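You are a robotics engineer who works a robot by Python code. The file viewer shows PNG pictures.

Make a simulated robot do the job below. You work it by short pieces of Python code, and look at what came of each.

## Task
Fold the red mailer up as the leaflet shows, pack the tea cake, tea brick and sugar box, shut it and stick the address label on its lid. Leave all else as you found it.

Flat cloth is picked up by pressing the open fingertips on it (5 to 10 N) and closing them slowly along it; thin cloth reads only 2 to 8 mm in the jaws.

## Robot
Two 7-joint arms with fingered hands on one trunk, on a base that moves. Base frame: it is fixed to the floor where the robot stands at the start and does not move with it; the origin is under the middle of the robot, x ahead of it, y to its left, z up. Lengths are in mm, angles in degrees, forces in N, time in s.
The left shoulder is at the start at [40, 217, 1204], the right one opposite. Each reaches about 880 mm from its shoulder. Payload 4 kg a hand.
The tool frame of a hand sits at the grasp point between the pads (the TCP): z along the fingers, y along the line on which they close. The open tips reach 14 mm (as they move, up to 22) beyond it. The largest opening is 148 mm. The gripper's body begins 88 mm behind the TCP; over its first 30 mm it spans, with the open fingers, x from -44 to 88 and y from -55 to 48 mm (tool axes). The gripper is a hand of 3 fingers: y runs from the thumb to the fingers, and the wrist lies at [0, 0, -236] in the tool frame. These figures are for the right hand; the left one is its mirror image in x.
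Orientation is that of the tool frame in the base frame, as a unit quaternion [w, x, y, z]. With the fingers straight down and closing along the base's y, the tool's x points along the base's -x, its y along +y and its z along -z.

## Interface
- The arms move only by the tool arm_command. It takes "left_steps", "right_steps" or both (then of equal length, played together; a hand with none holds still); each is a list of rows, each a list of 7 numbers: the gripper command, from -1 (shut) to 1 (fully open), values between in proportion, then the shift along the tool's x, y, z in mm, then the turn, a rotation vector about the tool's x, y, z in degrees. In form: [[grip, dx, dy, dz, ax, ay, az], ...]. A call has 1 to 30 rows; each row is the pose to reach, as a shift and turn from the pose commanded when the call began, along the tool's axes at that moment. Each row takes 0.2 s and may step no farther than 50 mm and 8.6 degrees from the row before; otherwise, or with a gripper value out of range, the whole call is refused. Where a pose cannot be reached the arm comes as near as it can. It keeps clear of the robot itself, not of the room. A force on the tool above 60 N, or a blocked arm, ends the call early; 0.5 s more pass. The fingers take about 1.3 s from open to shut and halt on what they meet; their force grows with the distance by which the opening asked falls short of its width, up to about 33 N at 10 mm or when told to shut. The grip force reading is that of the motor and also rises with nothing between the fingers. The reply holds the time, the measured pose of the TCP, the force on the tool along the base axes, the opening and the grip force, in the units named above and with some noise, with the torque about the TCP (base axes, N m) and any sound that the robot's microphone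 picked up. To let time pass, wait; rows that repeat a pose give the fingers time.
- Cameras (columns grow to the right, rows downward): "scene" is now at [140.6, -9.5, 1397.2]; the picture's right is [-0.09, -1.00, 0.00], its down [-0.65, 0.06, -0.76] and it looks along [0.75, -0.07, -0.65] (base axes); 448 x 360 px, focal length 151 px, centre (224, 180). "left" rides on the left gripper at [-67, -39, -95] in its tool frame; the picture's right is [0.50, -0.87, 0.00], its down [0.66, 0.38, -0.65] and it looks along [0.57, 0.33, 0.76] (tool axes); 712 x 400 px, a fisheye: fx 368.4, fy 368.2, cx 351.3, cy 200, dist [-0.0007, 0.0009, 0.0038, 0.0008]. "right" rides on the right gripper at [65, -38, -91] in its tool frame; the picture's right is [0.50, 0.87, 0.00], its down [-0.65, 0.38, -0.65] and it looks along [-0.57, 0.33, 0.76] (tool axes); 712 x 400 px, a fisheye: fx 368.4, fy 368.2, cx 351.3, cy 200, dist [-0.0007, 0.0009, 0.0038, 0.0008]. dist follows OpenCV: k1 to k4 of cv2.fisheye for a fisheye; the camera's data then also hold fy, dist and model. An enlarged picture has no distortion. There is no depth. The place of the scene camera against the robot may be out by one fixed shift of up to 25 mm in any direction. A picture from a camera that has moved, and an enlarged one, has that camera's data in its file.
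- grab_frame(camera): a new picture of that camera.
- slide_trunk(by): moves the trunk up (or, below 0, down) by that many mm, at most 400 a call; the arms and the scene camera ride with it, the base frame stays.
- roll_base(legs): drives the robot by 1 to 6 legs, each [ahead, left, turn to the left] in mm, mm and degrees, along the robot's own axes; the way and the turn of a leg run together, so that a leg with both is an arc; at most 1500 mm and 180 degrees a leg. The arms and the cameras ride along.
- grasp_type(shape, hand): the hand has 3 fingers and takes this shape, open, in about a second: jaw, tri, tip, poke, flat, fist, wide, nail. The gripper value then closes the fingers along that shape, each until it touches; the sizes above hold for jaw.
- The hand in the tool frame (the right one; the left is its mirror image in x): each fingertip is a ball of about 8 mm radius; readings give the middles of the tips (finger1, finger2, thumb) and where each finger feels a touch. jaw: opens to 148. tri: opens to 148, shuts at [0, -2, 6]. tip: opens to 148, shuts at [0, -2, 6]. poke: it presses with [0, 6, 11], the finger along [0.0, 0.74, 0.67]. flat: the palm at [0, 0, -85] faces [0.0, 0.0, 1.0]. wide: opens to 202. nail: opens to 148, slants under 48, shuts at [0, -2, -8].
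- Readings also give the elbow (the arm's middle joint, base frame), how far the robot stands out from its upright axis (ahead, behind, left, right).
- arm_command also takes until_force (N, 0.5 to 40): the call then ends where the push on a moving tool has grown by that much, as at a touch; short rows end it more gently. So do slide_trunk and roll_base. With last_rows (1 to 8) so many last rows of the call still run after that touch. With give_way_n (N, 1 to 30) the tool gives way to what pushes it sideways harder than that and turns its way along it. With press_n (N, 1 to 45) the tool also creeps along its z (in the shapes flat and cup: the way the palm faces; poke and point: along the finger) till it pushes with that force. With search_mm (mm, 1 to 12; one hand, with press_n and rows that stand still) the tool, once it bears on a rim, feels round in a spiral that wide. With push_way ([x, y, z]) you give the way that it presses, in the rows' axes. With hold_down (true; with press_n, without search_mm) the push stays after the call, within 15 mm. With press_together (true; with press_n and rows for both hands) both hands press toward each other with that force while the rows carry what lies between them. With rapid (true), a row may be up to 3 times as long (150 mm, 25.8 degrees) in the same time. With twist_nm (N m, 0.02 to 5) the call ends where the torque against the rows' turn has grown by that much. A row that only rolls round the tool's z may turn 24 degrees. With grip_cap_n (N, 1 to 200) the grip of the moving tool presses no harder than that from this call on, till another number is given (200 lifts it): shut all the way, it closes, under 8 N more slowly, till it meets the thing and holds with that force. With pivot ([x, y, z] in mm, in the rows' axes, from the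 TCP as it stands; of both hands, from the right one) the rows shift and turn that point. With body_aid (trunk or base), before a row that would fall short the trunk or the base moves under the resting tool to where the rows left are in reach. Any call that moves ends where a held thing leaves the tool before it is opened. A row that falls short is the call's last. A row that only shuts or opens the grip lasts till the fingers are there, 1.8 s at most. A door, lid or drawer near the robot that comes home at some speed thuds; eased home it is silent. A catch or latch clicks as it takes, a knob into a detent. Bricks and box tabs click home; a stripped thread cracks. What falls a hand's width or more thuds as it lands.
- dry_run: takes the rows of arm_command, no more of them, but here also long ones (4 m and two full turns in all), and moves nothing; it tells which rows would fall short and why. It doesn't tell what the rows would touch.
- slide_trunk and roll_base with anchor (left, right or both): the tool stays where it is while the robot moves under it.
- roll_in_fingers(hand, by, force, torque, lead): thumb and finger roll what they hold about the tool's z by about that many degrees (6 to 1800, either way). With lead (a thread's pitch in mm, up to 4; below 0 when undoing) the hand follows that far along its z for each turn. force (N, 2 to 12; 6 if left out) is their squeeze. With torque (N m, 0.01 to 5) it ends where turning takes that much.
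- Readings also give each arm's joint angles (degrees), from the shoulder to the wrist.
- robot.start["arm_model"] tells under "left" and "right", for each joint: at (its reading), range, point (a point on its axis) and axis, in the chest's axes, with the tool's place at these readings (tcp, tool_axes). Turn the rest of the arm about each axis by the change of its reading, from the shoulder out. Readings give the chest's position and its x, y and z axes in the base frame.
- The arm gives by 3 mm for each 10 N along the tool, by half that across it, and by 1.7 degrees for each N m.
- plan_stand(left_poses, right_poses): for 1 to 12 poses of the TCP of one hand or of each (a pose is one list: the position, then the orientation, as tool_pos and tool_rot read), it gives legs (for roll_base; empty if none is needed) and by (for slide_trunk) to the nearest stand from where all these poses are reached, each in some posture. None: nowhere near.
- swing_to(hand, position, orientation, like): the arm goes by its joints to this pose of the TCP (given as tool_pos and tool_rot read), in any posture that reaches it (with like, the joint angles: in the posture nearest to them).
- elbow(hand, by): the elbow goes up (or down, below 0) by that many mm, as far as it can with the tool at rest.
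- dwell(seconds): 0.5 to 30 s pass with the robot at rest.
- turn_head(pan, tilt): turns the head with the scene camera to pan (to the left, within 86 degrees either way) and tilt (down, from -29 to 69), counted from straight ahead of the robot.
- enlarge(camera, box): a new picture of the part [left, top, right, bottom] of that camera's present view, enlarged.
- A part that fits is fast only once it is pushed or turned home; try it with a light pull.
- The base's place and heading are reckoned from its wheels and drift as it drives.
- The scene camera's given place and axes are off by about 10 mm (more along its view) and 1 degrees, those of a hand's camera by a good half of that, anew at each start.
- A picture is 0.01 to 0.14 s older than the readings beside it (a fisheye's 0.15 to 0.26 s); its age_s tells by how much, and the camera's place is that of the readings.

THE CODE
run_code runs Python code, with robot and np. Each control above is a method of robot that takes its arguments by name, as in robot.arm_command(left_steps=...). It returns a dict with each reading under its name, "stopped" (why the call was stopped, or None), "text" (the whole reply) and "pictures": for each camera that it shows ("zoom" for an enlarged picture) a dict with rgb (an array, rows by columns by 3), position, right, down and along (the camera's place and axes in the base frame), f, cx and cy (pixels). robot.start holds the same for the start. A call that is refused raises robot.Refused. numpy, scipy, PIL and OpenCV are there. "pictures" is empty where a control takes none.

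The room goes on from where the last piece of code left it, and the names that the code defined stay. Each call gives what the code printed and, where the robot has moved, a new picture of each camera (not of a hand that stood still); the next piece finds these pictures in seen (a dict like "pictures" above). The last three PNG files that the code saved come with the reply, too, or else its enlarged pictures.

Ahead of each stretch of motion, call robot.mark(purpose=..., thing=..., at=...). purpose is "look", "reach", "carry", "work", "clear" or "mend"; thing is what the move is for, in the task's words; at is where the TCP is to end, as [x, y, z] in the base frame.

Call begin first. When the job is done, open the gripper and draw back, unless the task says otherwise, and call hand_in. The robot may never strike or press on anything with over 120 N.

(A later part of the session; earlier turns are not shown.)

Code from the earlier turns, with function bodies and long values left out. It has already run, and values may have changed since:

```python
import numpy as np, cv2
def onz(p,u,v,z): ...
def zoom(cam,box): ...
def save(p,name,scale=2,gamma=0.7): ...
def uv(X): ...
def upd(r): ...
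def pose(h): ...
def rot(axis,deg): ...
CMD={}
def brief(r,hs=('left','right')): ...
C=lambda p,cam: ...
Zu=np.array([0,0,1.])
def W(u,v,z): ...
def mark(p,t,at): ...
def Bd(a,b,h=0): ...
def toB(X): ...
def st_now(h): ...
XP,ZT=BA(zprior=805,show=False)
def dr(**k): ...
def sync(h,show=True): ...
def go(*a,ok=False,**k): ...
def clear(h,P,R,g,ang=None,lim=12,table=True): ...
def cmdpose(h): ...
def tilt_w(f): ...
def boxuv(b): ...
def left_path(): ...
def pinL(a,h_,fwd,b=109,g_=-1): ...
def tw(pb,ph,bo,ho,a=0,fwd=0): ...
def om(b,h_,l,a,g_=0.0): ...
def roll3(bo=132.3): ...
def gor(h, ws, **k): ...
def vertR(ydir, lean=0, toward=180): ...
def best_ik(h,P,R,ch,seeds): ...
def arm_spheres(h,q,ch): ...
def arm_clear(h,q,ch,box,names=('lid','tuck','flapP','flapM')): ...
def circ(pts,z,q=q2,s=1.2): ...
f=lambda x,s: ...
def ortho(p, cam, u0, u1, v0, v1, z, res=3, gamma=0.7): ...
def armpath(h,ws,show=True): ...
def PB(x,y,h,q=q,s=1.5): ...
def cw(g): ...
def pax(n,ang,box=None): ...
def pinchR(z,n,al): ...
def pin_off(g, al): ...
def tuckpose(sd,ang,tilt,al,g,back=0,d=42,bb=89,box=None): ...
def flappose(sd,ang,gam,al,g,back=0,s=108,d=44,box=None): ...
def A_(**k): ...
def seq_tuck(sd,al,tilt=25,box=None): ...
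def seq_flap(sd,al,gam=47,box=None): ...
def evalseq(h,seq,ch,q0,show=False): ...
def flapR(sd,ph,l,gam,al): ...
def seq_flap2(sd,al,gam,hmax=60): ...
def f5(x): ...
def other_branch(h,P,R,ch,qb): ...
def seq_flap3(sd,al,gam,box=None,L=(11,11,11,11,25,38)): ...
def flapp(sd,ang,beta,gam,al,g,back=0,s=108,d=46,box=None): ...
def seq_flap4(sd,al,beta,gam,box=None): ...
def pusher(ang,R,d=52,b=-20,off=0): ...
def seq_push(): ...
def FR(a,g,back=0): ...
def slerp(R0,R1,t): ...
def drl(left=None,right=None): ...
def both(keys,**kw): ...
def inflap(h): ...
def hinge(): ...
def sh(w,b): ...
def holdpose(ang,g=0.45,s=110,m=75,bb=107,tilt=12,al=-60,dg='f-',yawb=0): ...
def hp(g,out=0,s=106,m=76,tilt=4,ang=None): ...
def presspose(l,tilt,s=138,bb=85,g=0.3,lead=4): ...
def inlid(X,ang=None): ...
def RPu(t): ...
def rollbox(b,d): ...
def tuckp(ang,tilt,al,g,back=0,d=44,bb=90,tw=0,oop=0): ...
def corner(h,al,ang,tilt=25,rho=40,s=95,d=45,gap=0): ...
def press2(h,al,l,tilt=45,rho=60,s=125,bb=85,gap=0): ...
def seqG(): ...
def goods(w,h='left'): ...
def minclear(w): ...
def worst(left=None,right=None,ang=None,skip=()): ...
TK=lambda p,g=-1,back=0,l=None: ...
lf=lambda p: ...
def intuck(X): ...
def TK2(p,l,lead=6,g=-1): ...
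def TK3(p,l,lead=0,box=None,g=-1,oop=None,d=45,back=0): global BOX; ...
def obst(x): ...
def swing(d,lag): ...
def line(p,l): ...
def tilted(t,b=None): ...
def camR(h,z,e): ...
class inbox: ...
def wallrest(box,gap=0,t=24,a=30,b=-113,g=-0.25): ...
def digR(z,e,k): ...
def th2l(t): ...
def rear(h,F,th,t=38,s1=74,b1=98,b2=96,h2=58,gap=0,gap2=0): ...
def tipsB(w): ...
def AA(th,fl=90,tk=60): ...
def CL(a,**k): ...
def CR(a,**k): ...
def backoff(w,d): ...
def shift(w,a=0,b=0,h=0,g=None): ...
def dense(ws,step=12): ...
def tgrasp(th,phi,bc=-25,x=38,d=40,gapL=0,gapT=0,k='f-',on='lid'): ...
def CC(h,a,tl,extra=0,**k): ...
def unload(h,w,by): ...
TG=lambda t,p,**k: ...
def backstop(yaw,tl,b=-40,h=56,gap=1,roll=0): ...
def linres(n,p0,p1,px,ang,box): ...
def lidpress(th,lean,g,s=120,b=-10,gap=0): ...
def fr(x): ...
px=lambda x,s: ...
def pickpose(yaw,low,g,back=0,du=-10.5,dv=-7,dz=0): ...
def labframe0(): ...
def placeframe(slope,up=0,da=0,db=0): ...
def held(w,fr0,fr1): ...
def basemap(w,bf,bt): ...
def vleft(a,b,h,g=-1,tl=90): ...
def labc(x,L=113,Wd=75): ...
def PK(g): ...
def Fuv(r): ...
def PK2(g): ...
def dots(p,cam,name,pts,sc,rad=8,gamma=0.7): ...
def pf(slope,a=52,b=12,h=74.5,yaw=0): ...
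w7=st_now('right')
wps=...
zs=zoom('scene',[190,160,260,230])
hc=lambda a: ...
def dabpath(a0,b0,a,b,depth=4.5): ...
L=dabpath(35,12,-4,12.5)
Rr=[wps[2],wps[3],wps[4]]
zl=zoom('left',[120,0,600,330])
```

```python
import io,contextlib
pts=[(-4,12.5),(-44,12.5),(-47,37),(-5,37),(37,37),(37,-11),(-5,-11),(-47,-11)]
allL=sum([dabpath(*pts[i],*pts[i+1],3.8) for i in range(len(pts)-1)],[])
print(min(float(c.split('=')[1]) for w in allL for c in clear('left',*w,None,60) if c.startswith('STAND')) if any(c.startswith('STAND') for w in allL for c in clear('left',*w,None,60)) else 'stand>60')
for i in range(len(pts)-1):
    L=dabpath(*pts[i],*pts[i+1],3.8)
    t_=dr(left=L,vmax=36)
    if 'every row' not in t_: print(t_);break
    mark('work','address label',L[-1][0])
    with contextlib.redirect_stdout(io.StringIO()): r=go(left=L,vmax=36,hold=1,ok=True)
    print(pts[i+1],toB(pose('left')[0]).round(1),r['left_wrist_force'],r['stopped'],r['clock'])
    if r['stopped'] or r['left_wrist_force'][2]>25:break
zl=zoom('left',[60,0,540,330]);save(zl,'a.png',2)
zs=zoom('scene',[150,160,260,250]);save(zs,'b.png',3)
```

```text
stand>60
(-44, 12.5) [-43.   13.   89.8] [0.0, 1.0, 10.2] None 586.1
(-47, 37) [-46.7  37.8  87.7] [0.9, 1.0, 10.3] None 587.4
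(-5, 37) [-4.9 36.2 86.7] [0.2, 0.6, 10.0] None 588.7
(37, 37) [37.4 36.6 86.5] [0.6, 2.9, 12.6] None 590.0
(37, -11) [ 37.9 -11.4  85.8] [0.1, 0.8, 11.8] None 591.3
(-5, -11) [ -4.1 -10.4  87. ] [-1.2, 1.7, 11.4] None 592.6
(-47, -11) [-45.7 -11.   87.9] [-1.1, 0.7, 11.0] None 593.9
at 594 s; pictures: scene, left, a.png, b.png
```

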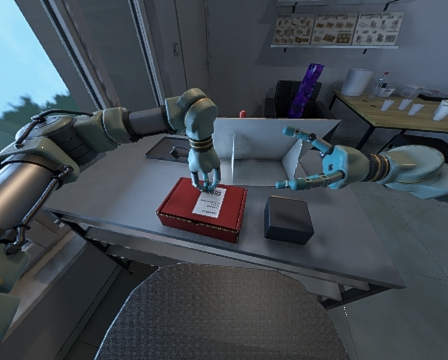

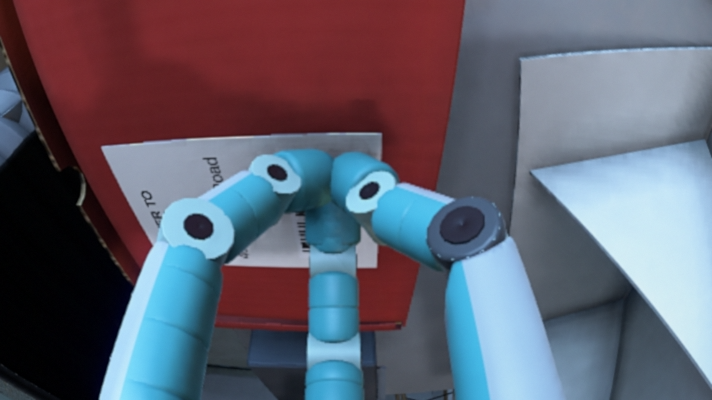

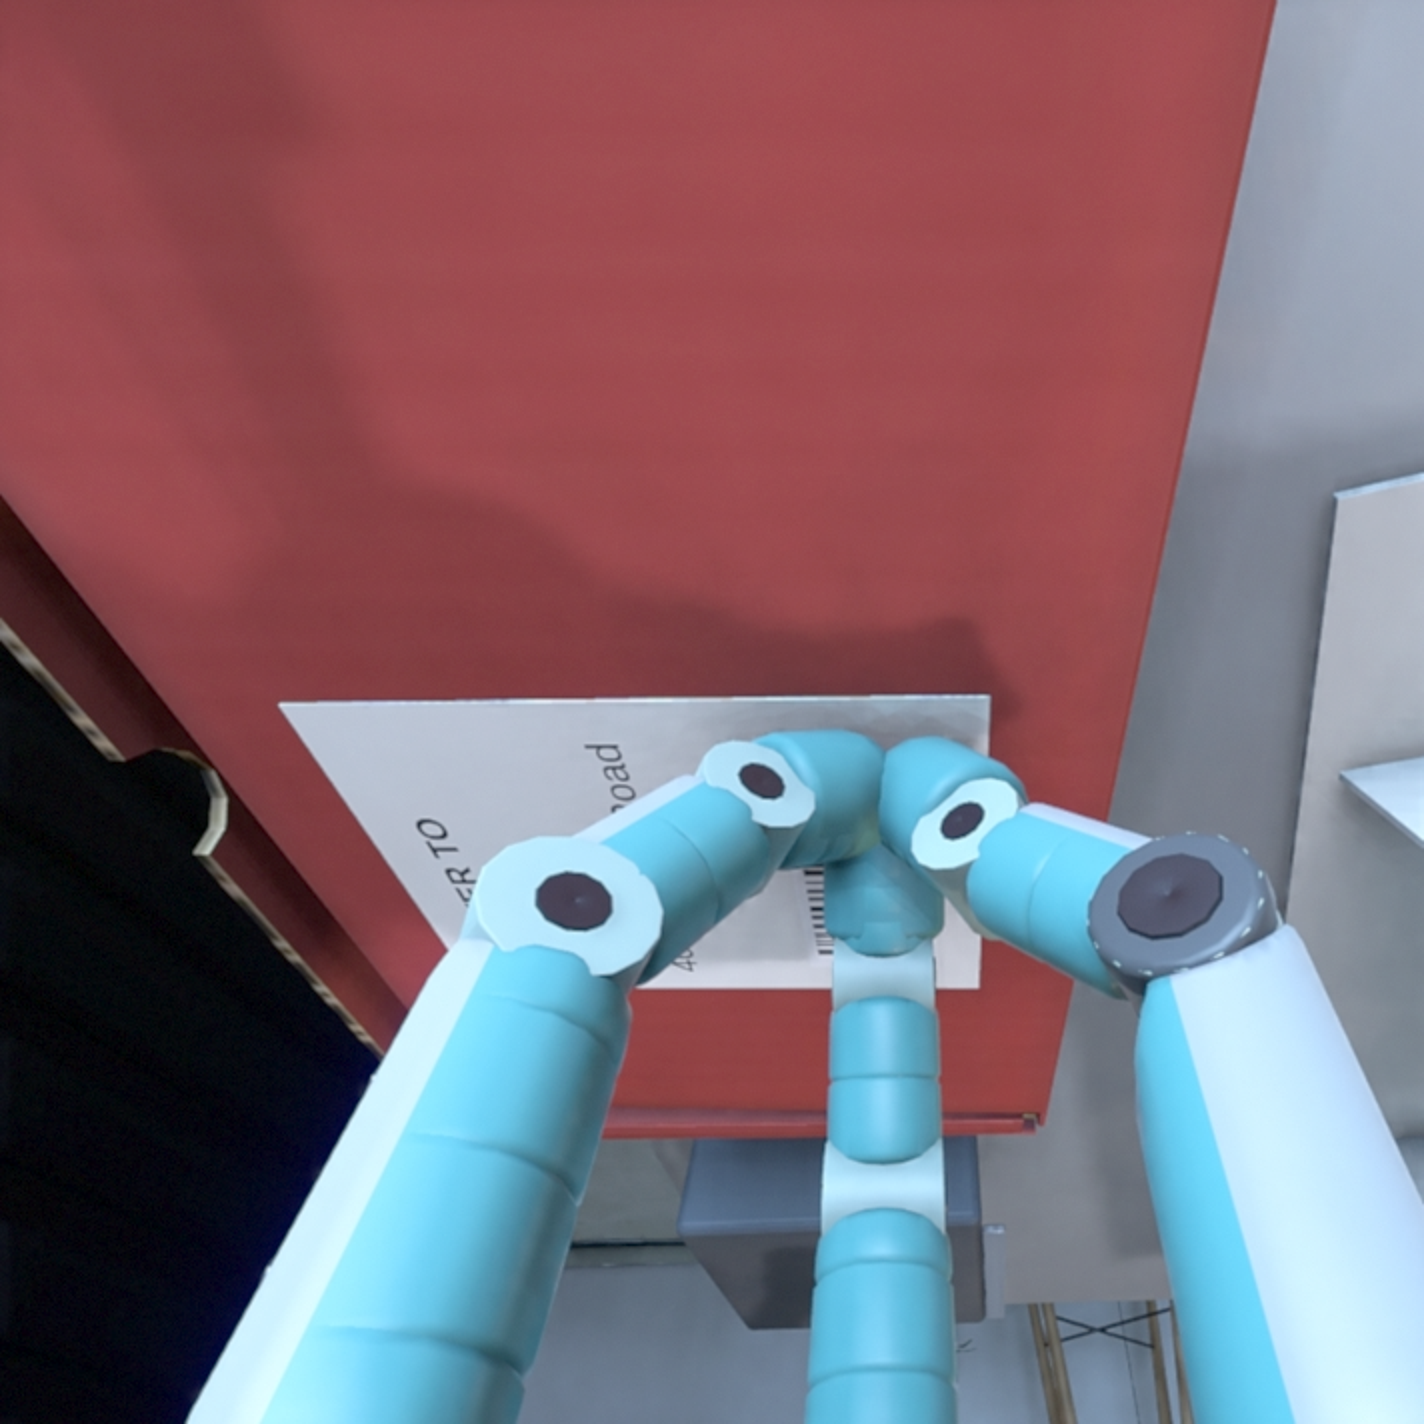

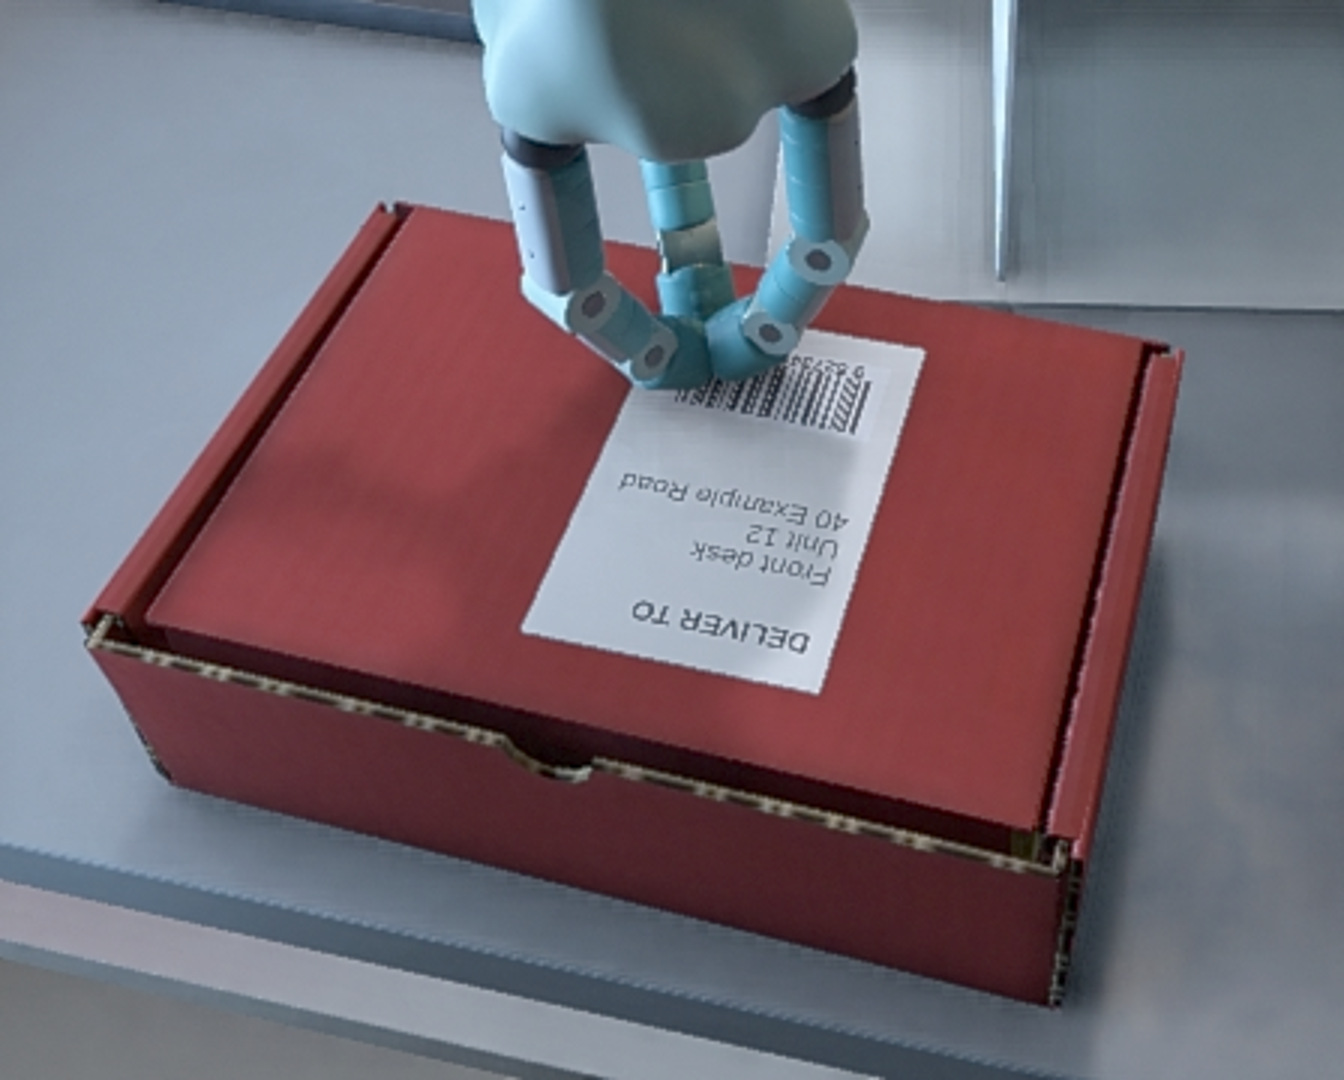

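```python
zs0=zs
P,R=pose('left');d=R.T@Bd(1,0,0);up=R.T@Zu
rows=[[-1,*(up*2.6+d*s),0,0,0] for s in (0,0,3,7,11,14)]
rows=[[float(x) for x in w] for w in rows]
mark('work','address label',P+Bd(14,0,0))
r=upd(robot.arm_command(left_steps=rows,press_n=2.5,push_way=[float(x) for x in -up]));CMD.pop('left',None);brief(r,('left',))
print(toB(pose('left')[0]))
zs=zoom('scene',[150,160,260,250]);save(zs,'b.png',3)
zl=zoom('left',[60,0,540,330]);save(zl,'a.png',2)
```

```text
left pos [709.4 -25.1 892.2] uv [695.7 141.2 892.2] F [ 0.4 -0.4  1.2] w 0.0 gf 20.5 elb [ 566.  394. 1094.] q [  92.   27.  -83.  104. -125.  117.   58.]
t 595.6 stopped None ["left joints allow a turn about the tool's z of: [230.0, -140.0]", 'stops so far: 1, the hardest at 86 N']
[-32.3 -11.6  88. ]
at 596 s; pictures: scene, left, b.png, a.png
```

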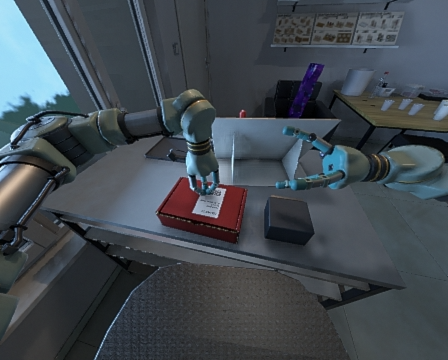

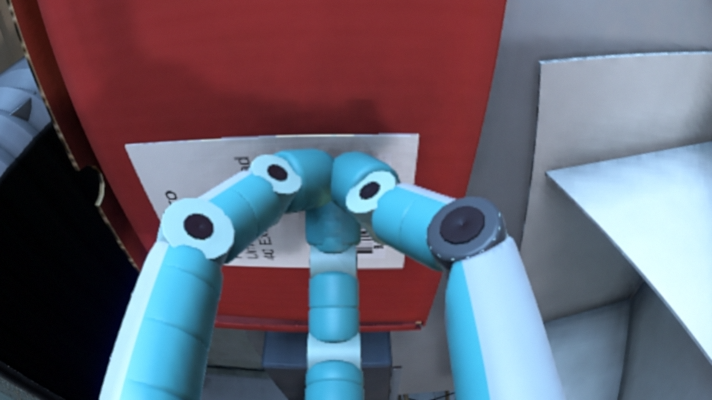

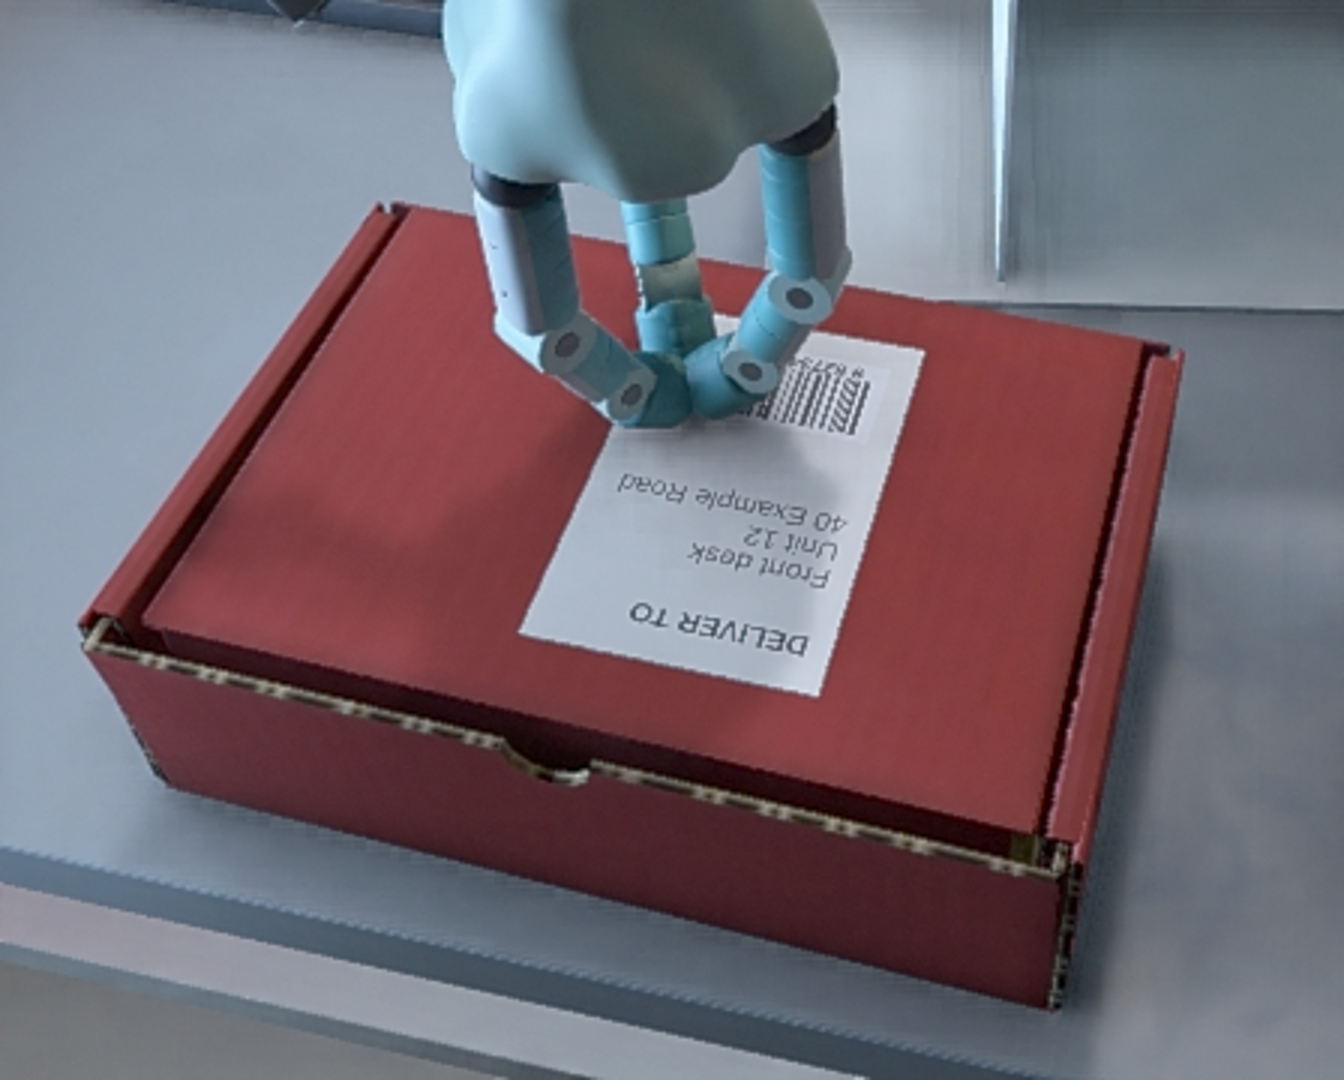

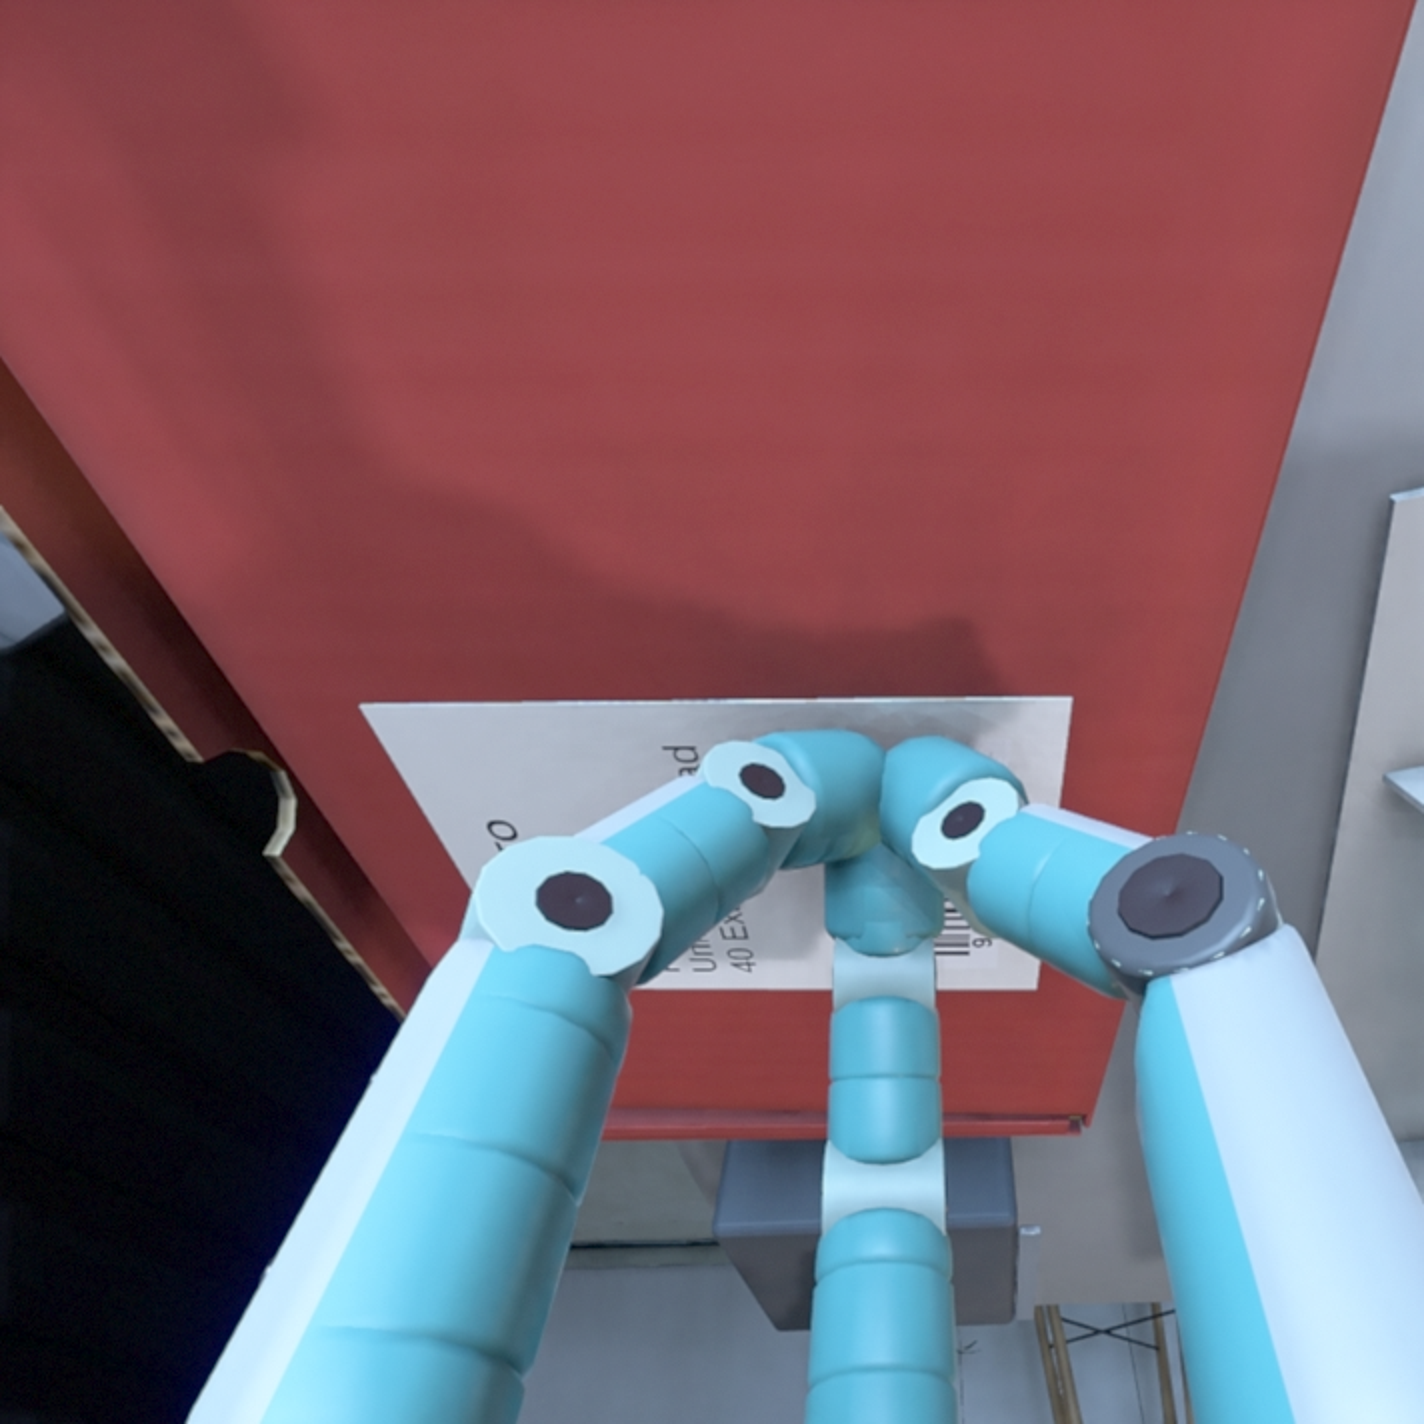

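```python
sync('left')
L=[vleft(-32,-13,112,-1,88),vleft(-15,-50,175,-0.2,82),vleft(25,-130,245,1.0,70)]
worst(left=L,skip=('LABEL',));print(dr(left=L,vmax=36))
mark('clear','red mailer',L[-1][0])
r=go(left=L,vmax=36,hold=2,ok=True)
zs=zoom('scene',[150,160,260,250]);save(zs,'a.png',3)
zs2=zoom('scene',[110,100,360,290]);save(zs2,'b.png',3)
pl=robot.grab_frame(camera='left')['pictures']['left'];save(pl,'c.png',2)
```

```text
sync left [ 0. -0. -0.]
12 steps; nearest: [(8.0, 0, 'lid-:thtip=8')]
every row is in reach
left pos [ 686.2  105.  1048.3] uv [ 642.7  262.3 1048.3] F [-1.1 -0.6  0. ] w 146.5 gf 0.0 elb [ 454.  510. 1145.] q [ 103.   51.  -71.  103. -105.  125.   36.]
t 598.1 stopped None ['left_mean force: [0.0, 0.18, 0.17]', 'right_mean force: [-0.05, 0.02, 0.13]', "left joints allow a turn about the tool's z of: [210.0, -150.0]", 'stops so far: 1, the hardest at 86 N']
at 598 s; pictures: scene, left, a.png, b.png, c.png
```

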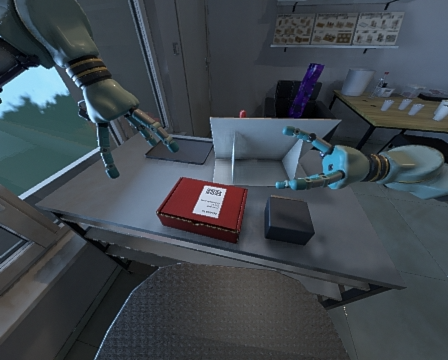

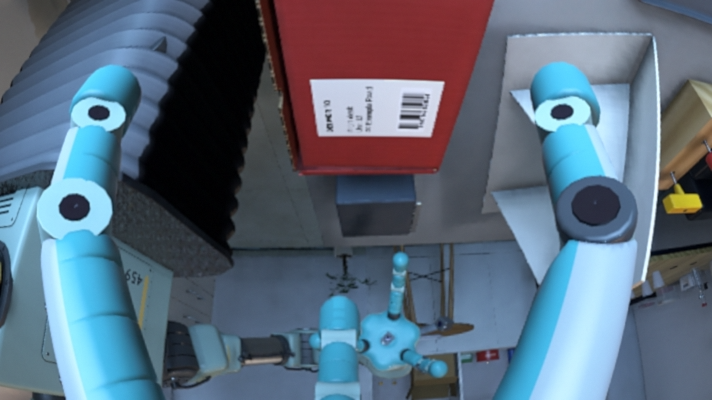

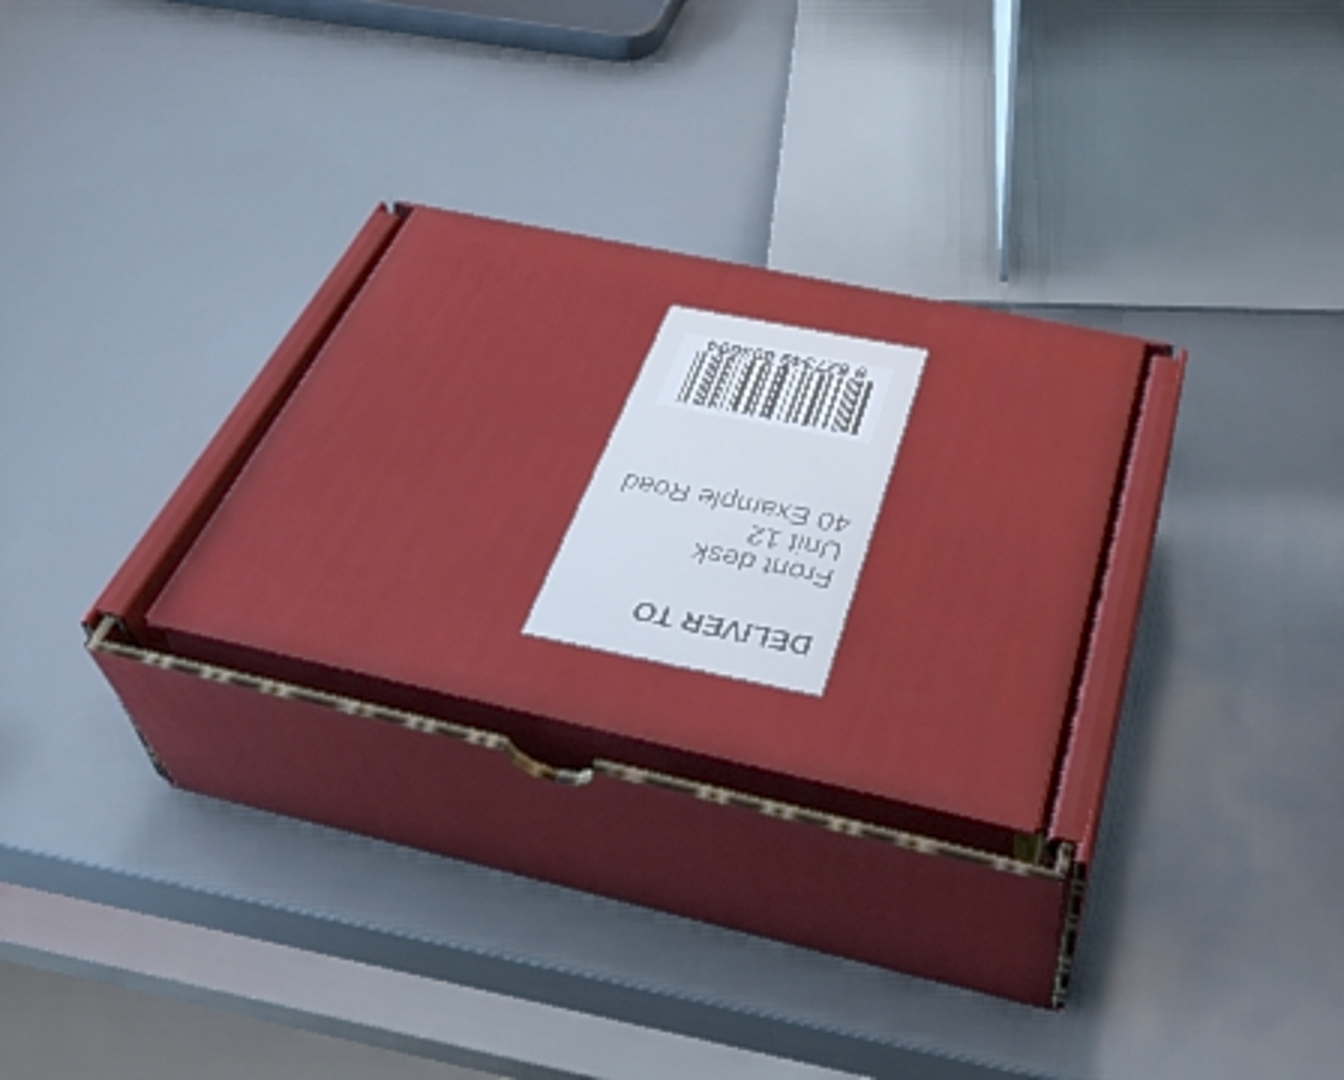

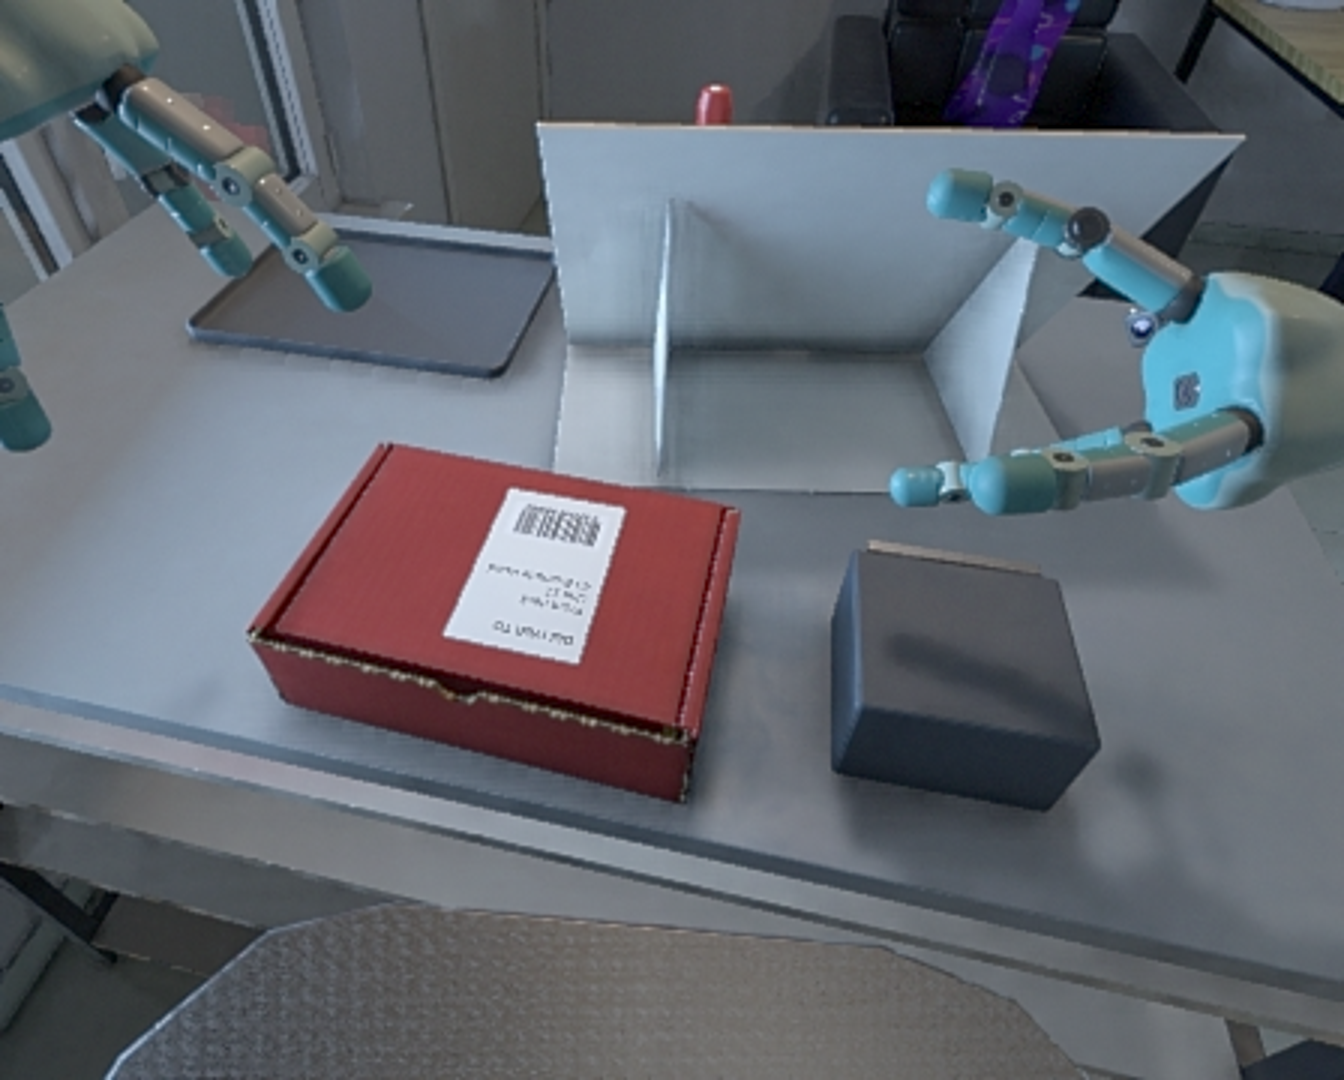

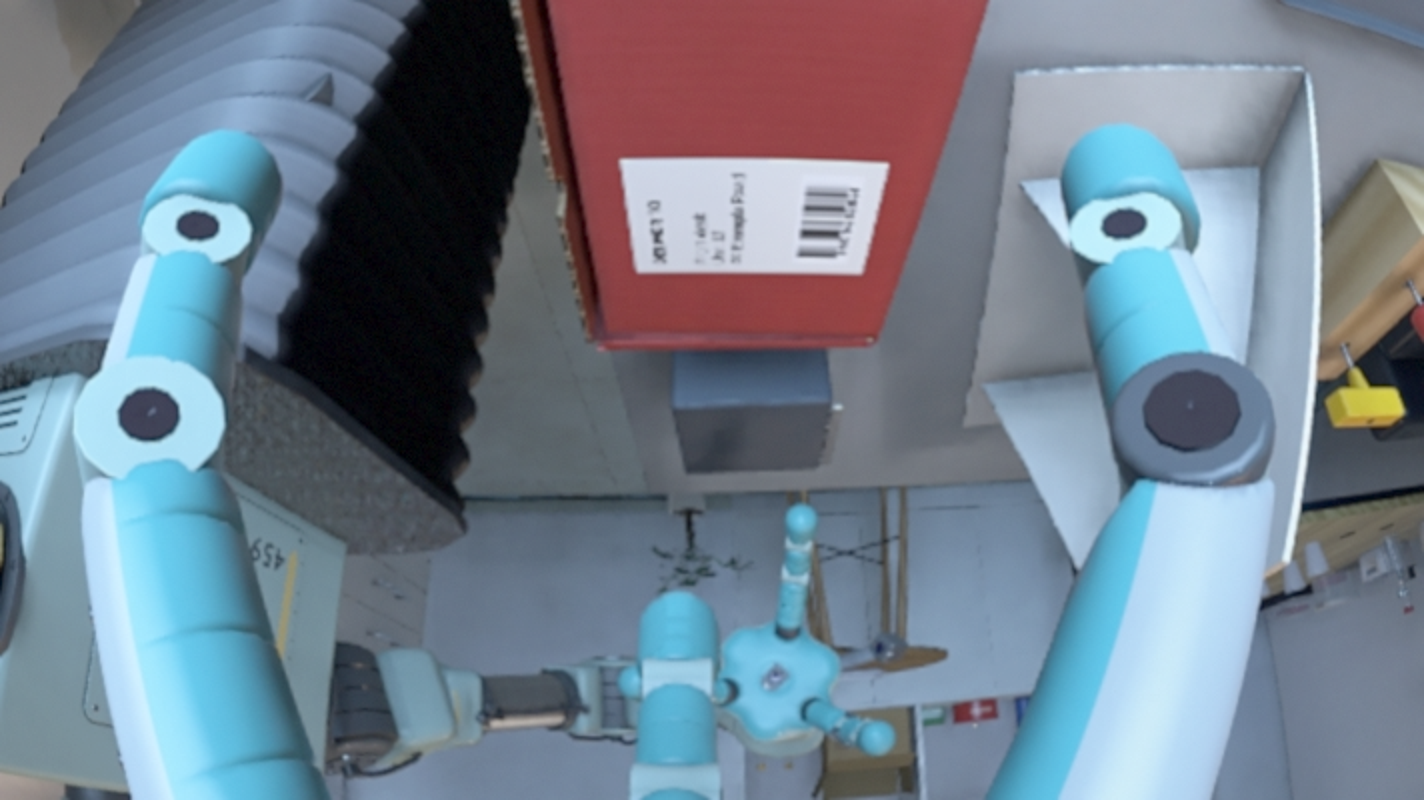

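```python
q=C(zs,'scene')
f=lambda p_,h:toB(onz(q,*px(p_,3),ZT+h))
lab=np.array([f((522,632),74.5),f((824,696),74.5),f((928,350),78),f((672,305),78)])
lid=np.array([f((148,624),73.5),f((1040,833),73.5),f((1145,343),78.2),f((412,205),78.2)])
print(lab.round(1),lid.round(1),(lab.mean(0)-lid.mean(0)).round(1))
an=lambda P:np.degrees(np.arctan2((P[0]+P[1]-P[2]-P[3])[1],(P[0]+P[1]-P[2]-P[3])[0]));print(an(lab)-an(lid))
print([uv(onz(q,*px(p_,3),ZT)).round() for p_ in [(175,785),(1057,1008)]])
```

```text
[[ 49.7 -27.   74.5]
 [ 47.6  49.4  74.5]
 [-65.   45.7  78. ]
 [-62.8 -29.6  78. ]] [[  71.1 -116.8   73.5]
 [  68.1  106.1   73.5]
 [ -83.6  103.9   78.2]
 [ -82.  -120.6   78.2]] [-1.  16.5  0.4]
0.49298901002790174
[array([593., 263., 804.]), array([585.,  19., 804.])]
at 598 s; pictures: none, as the robot has not moved
```

Request:
hand_in()

```text
Handed in.
```

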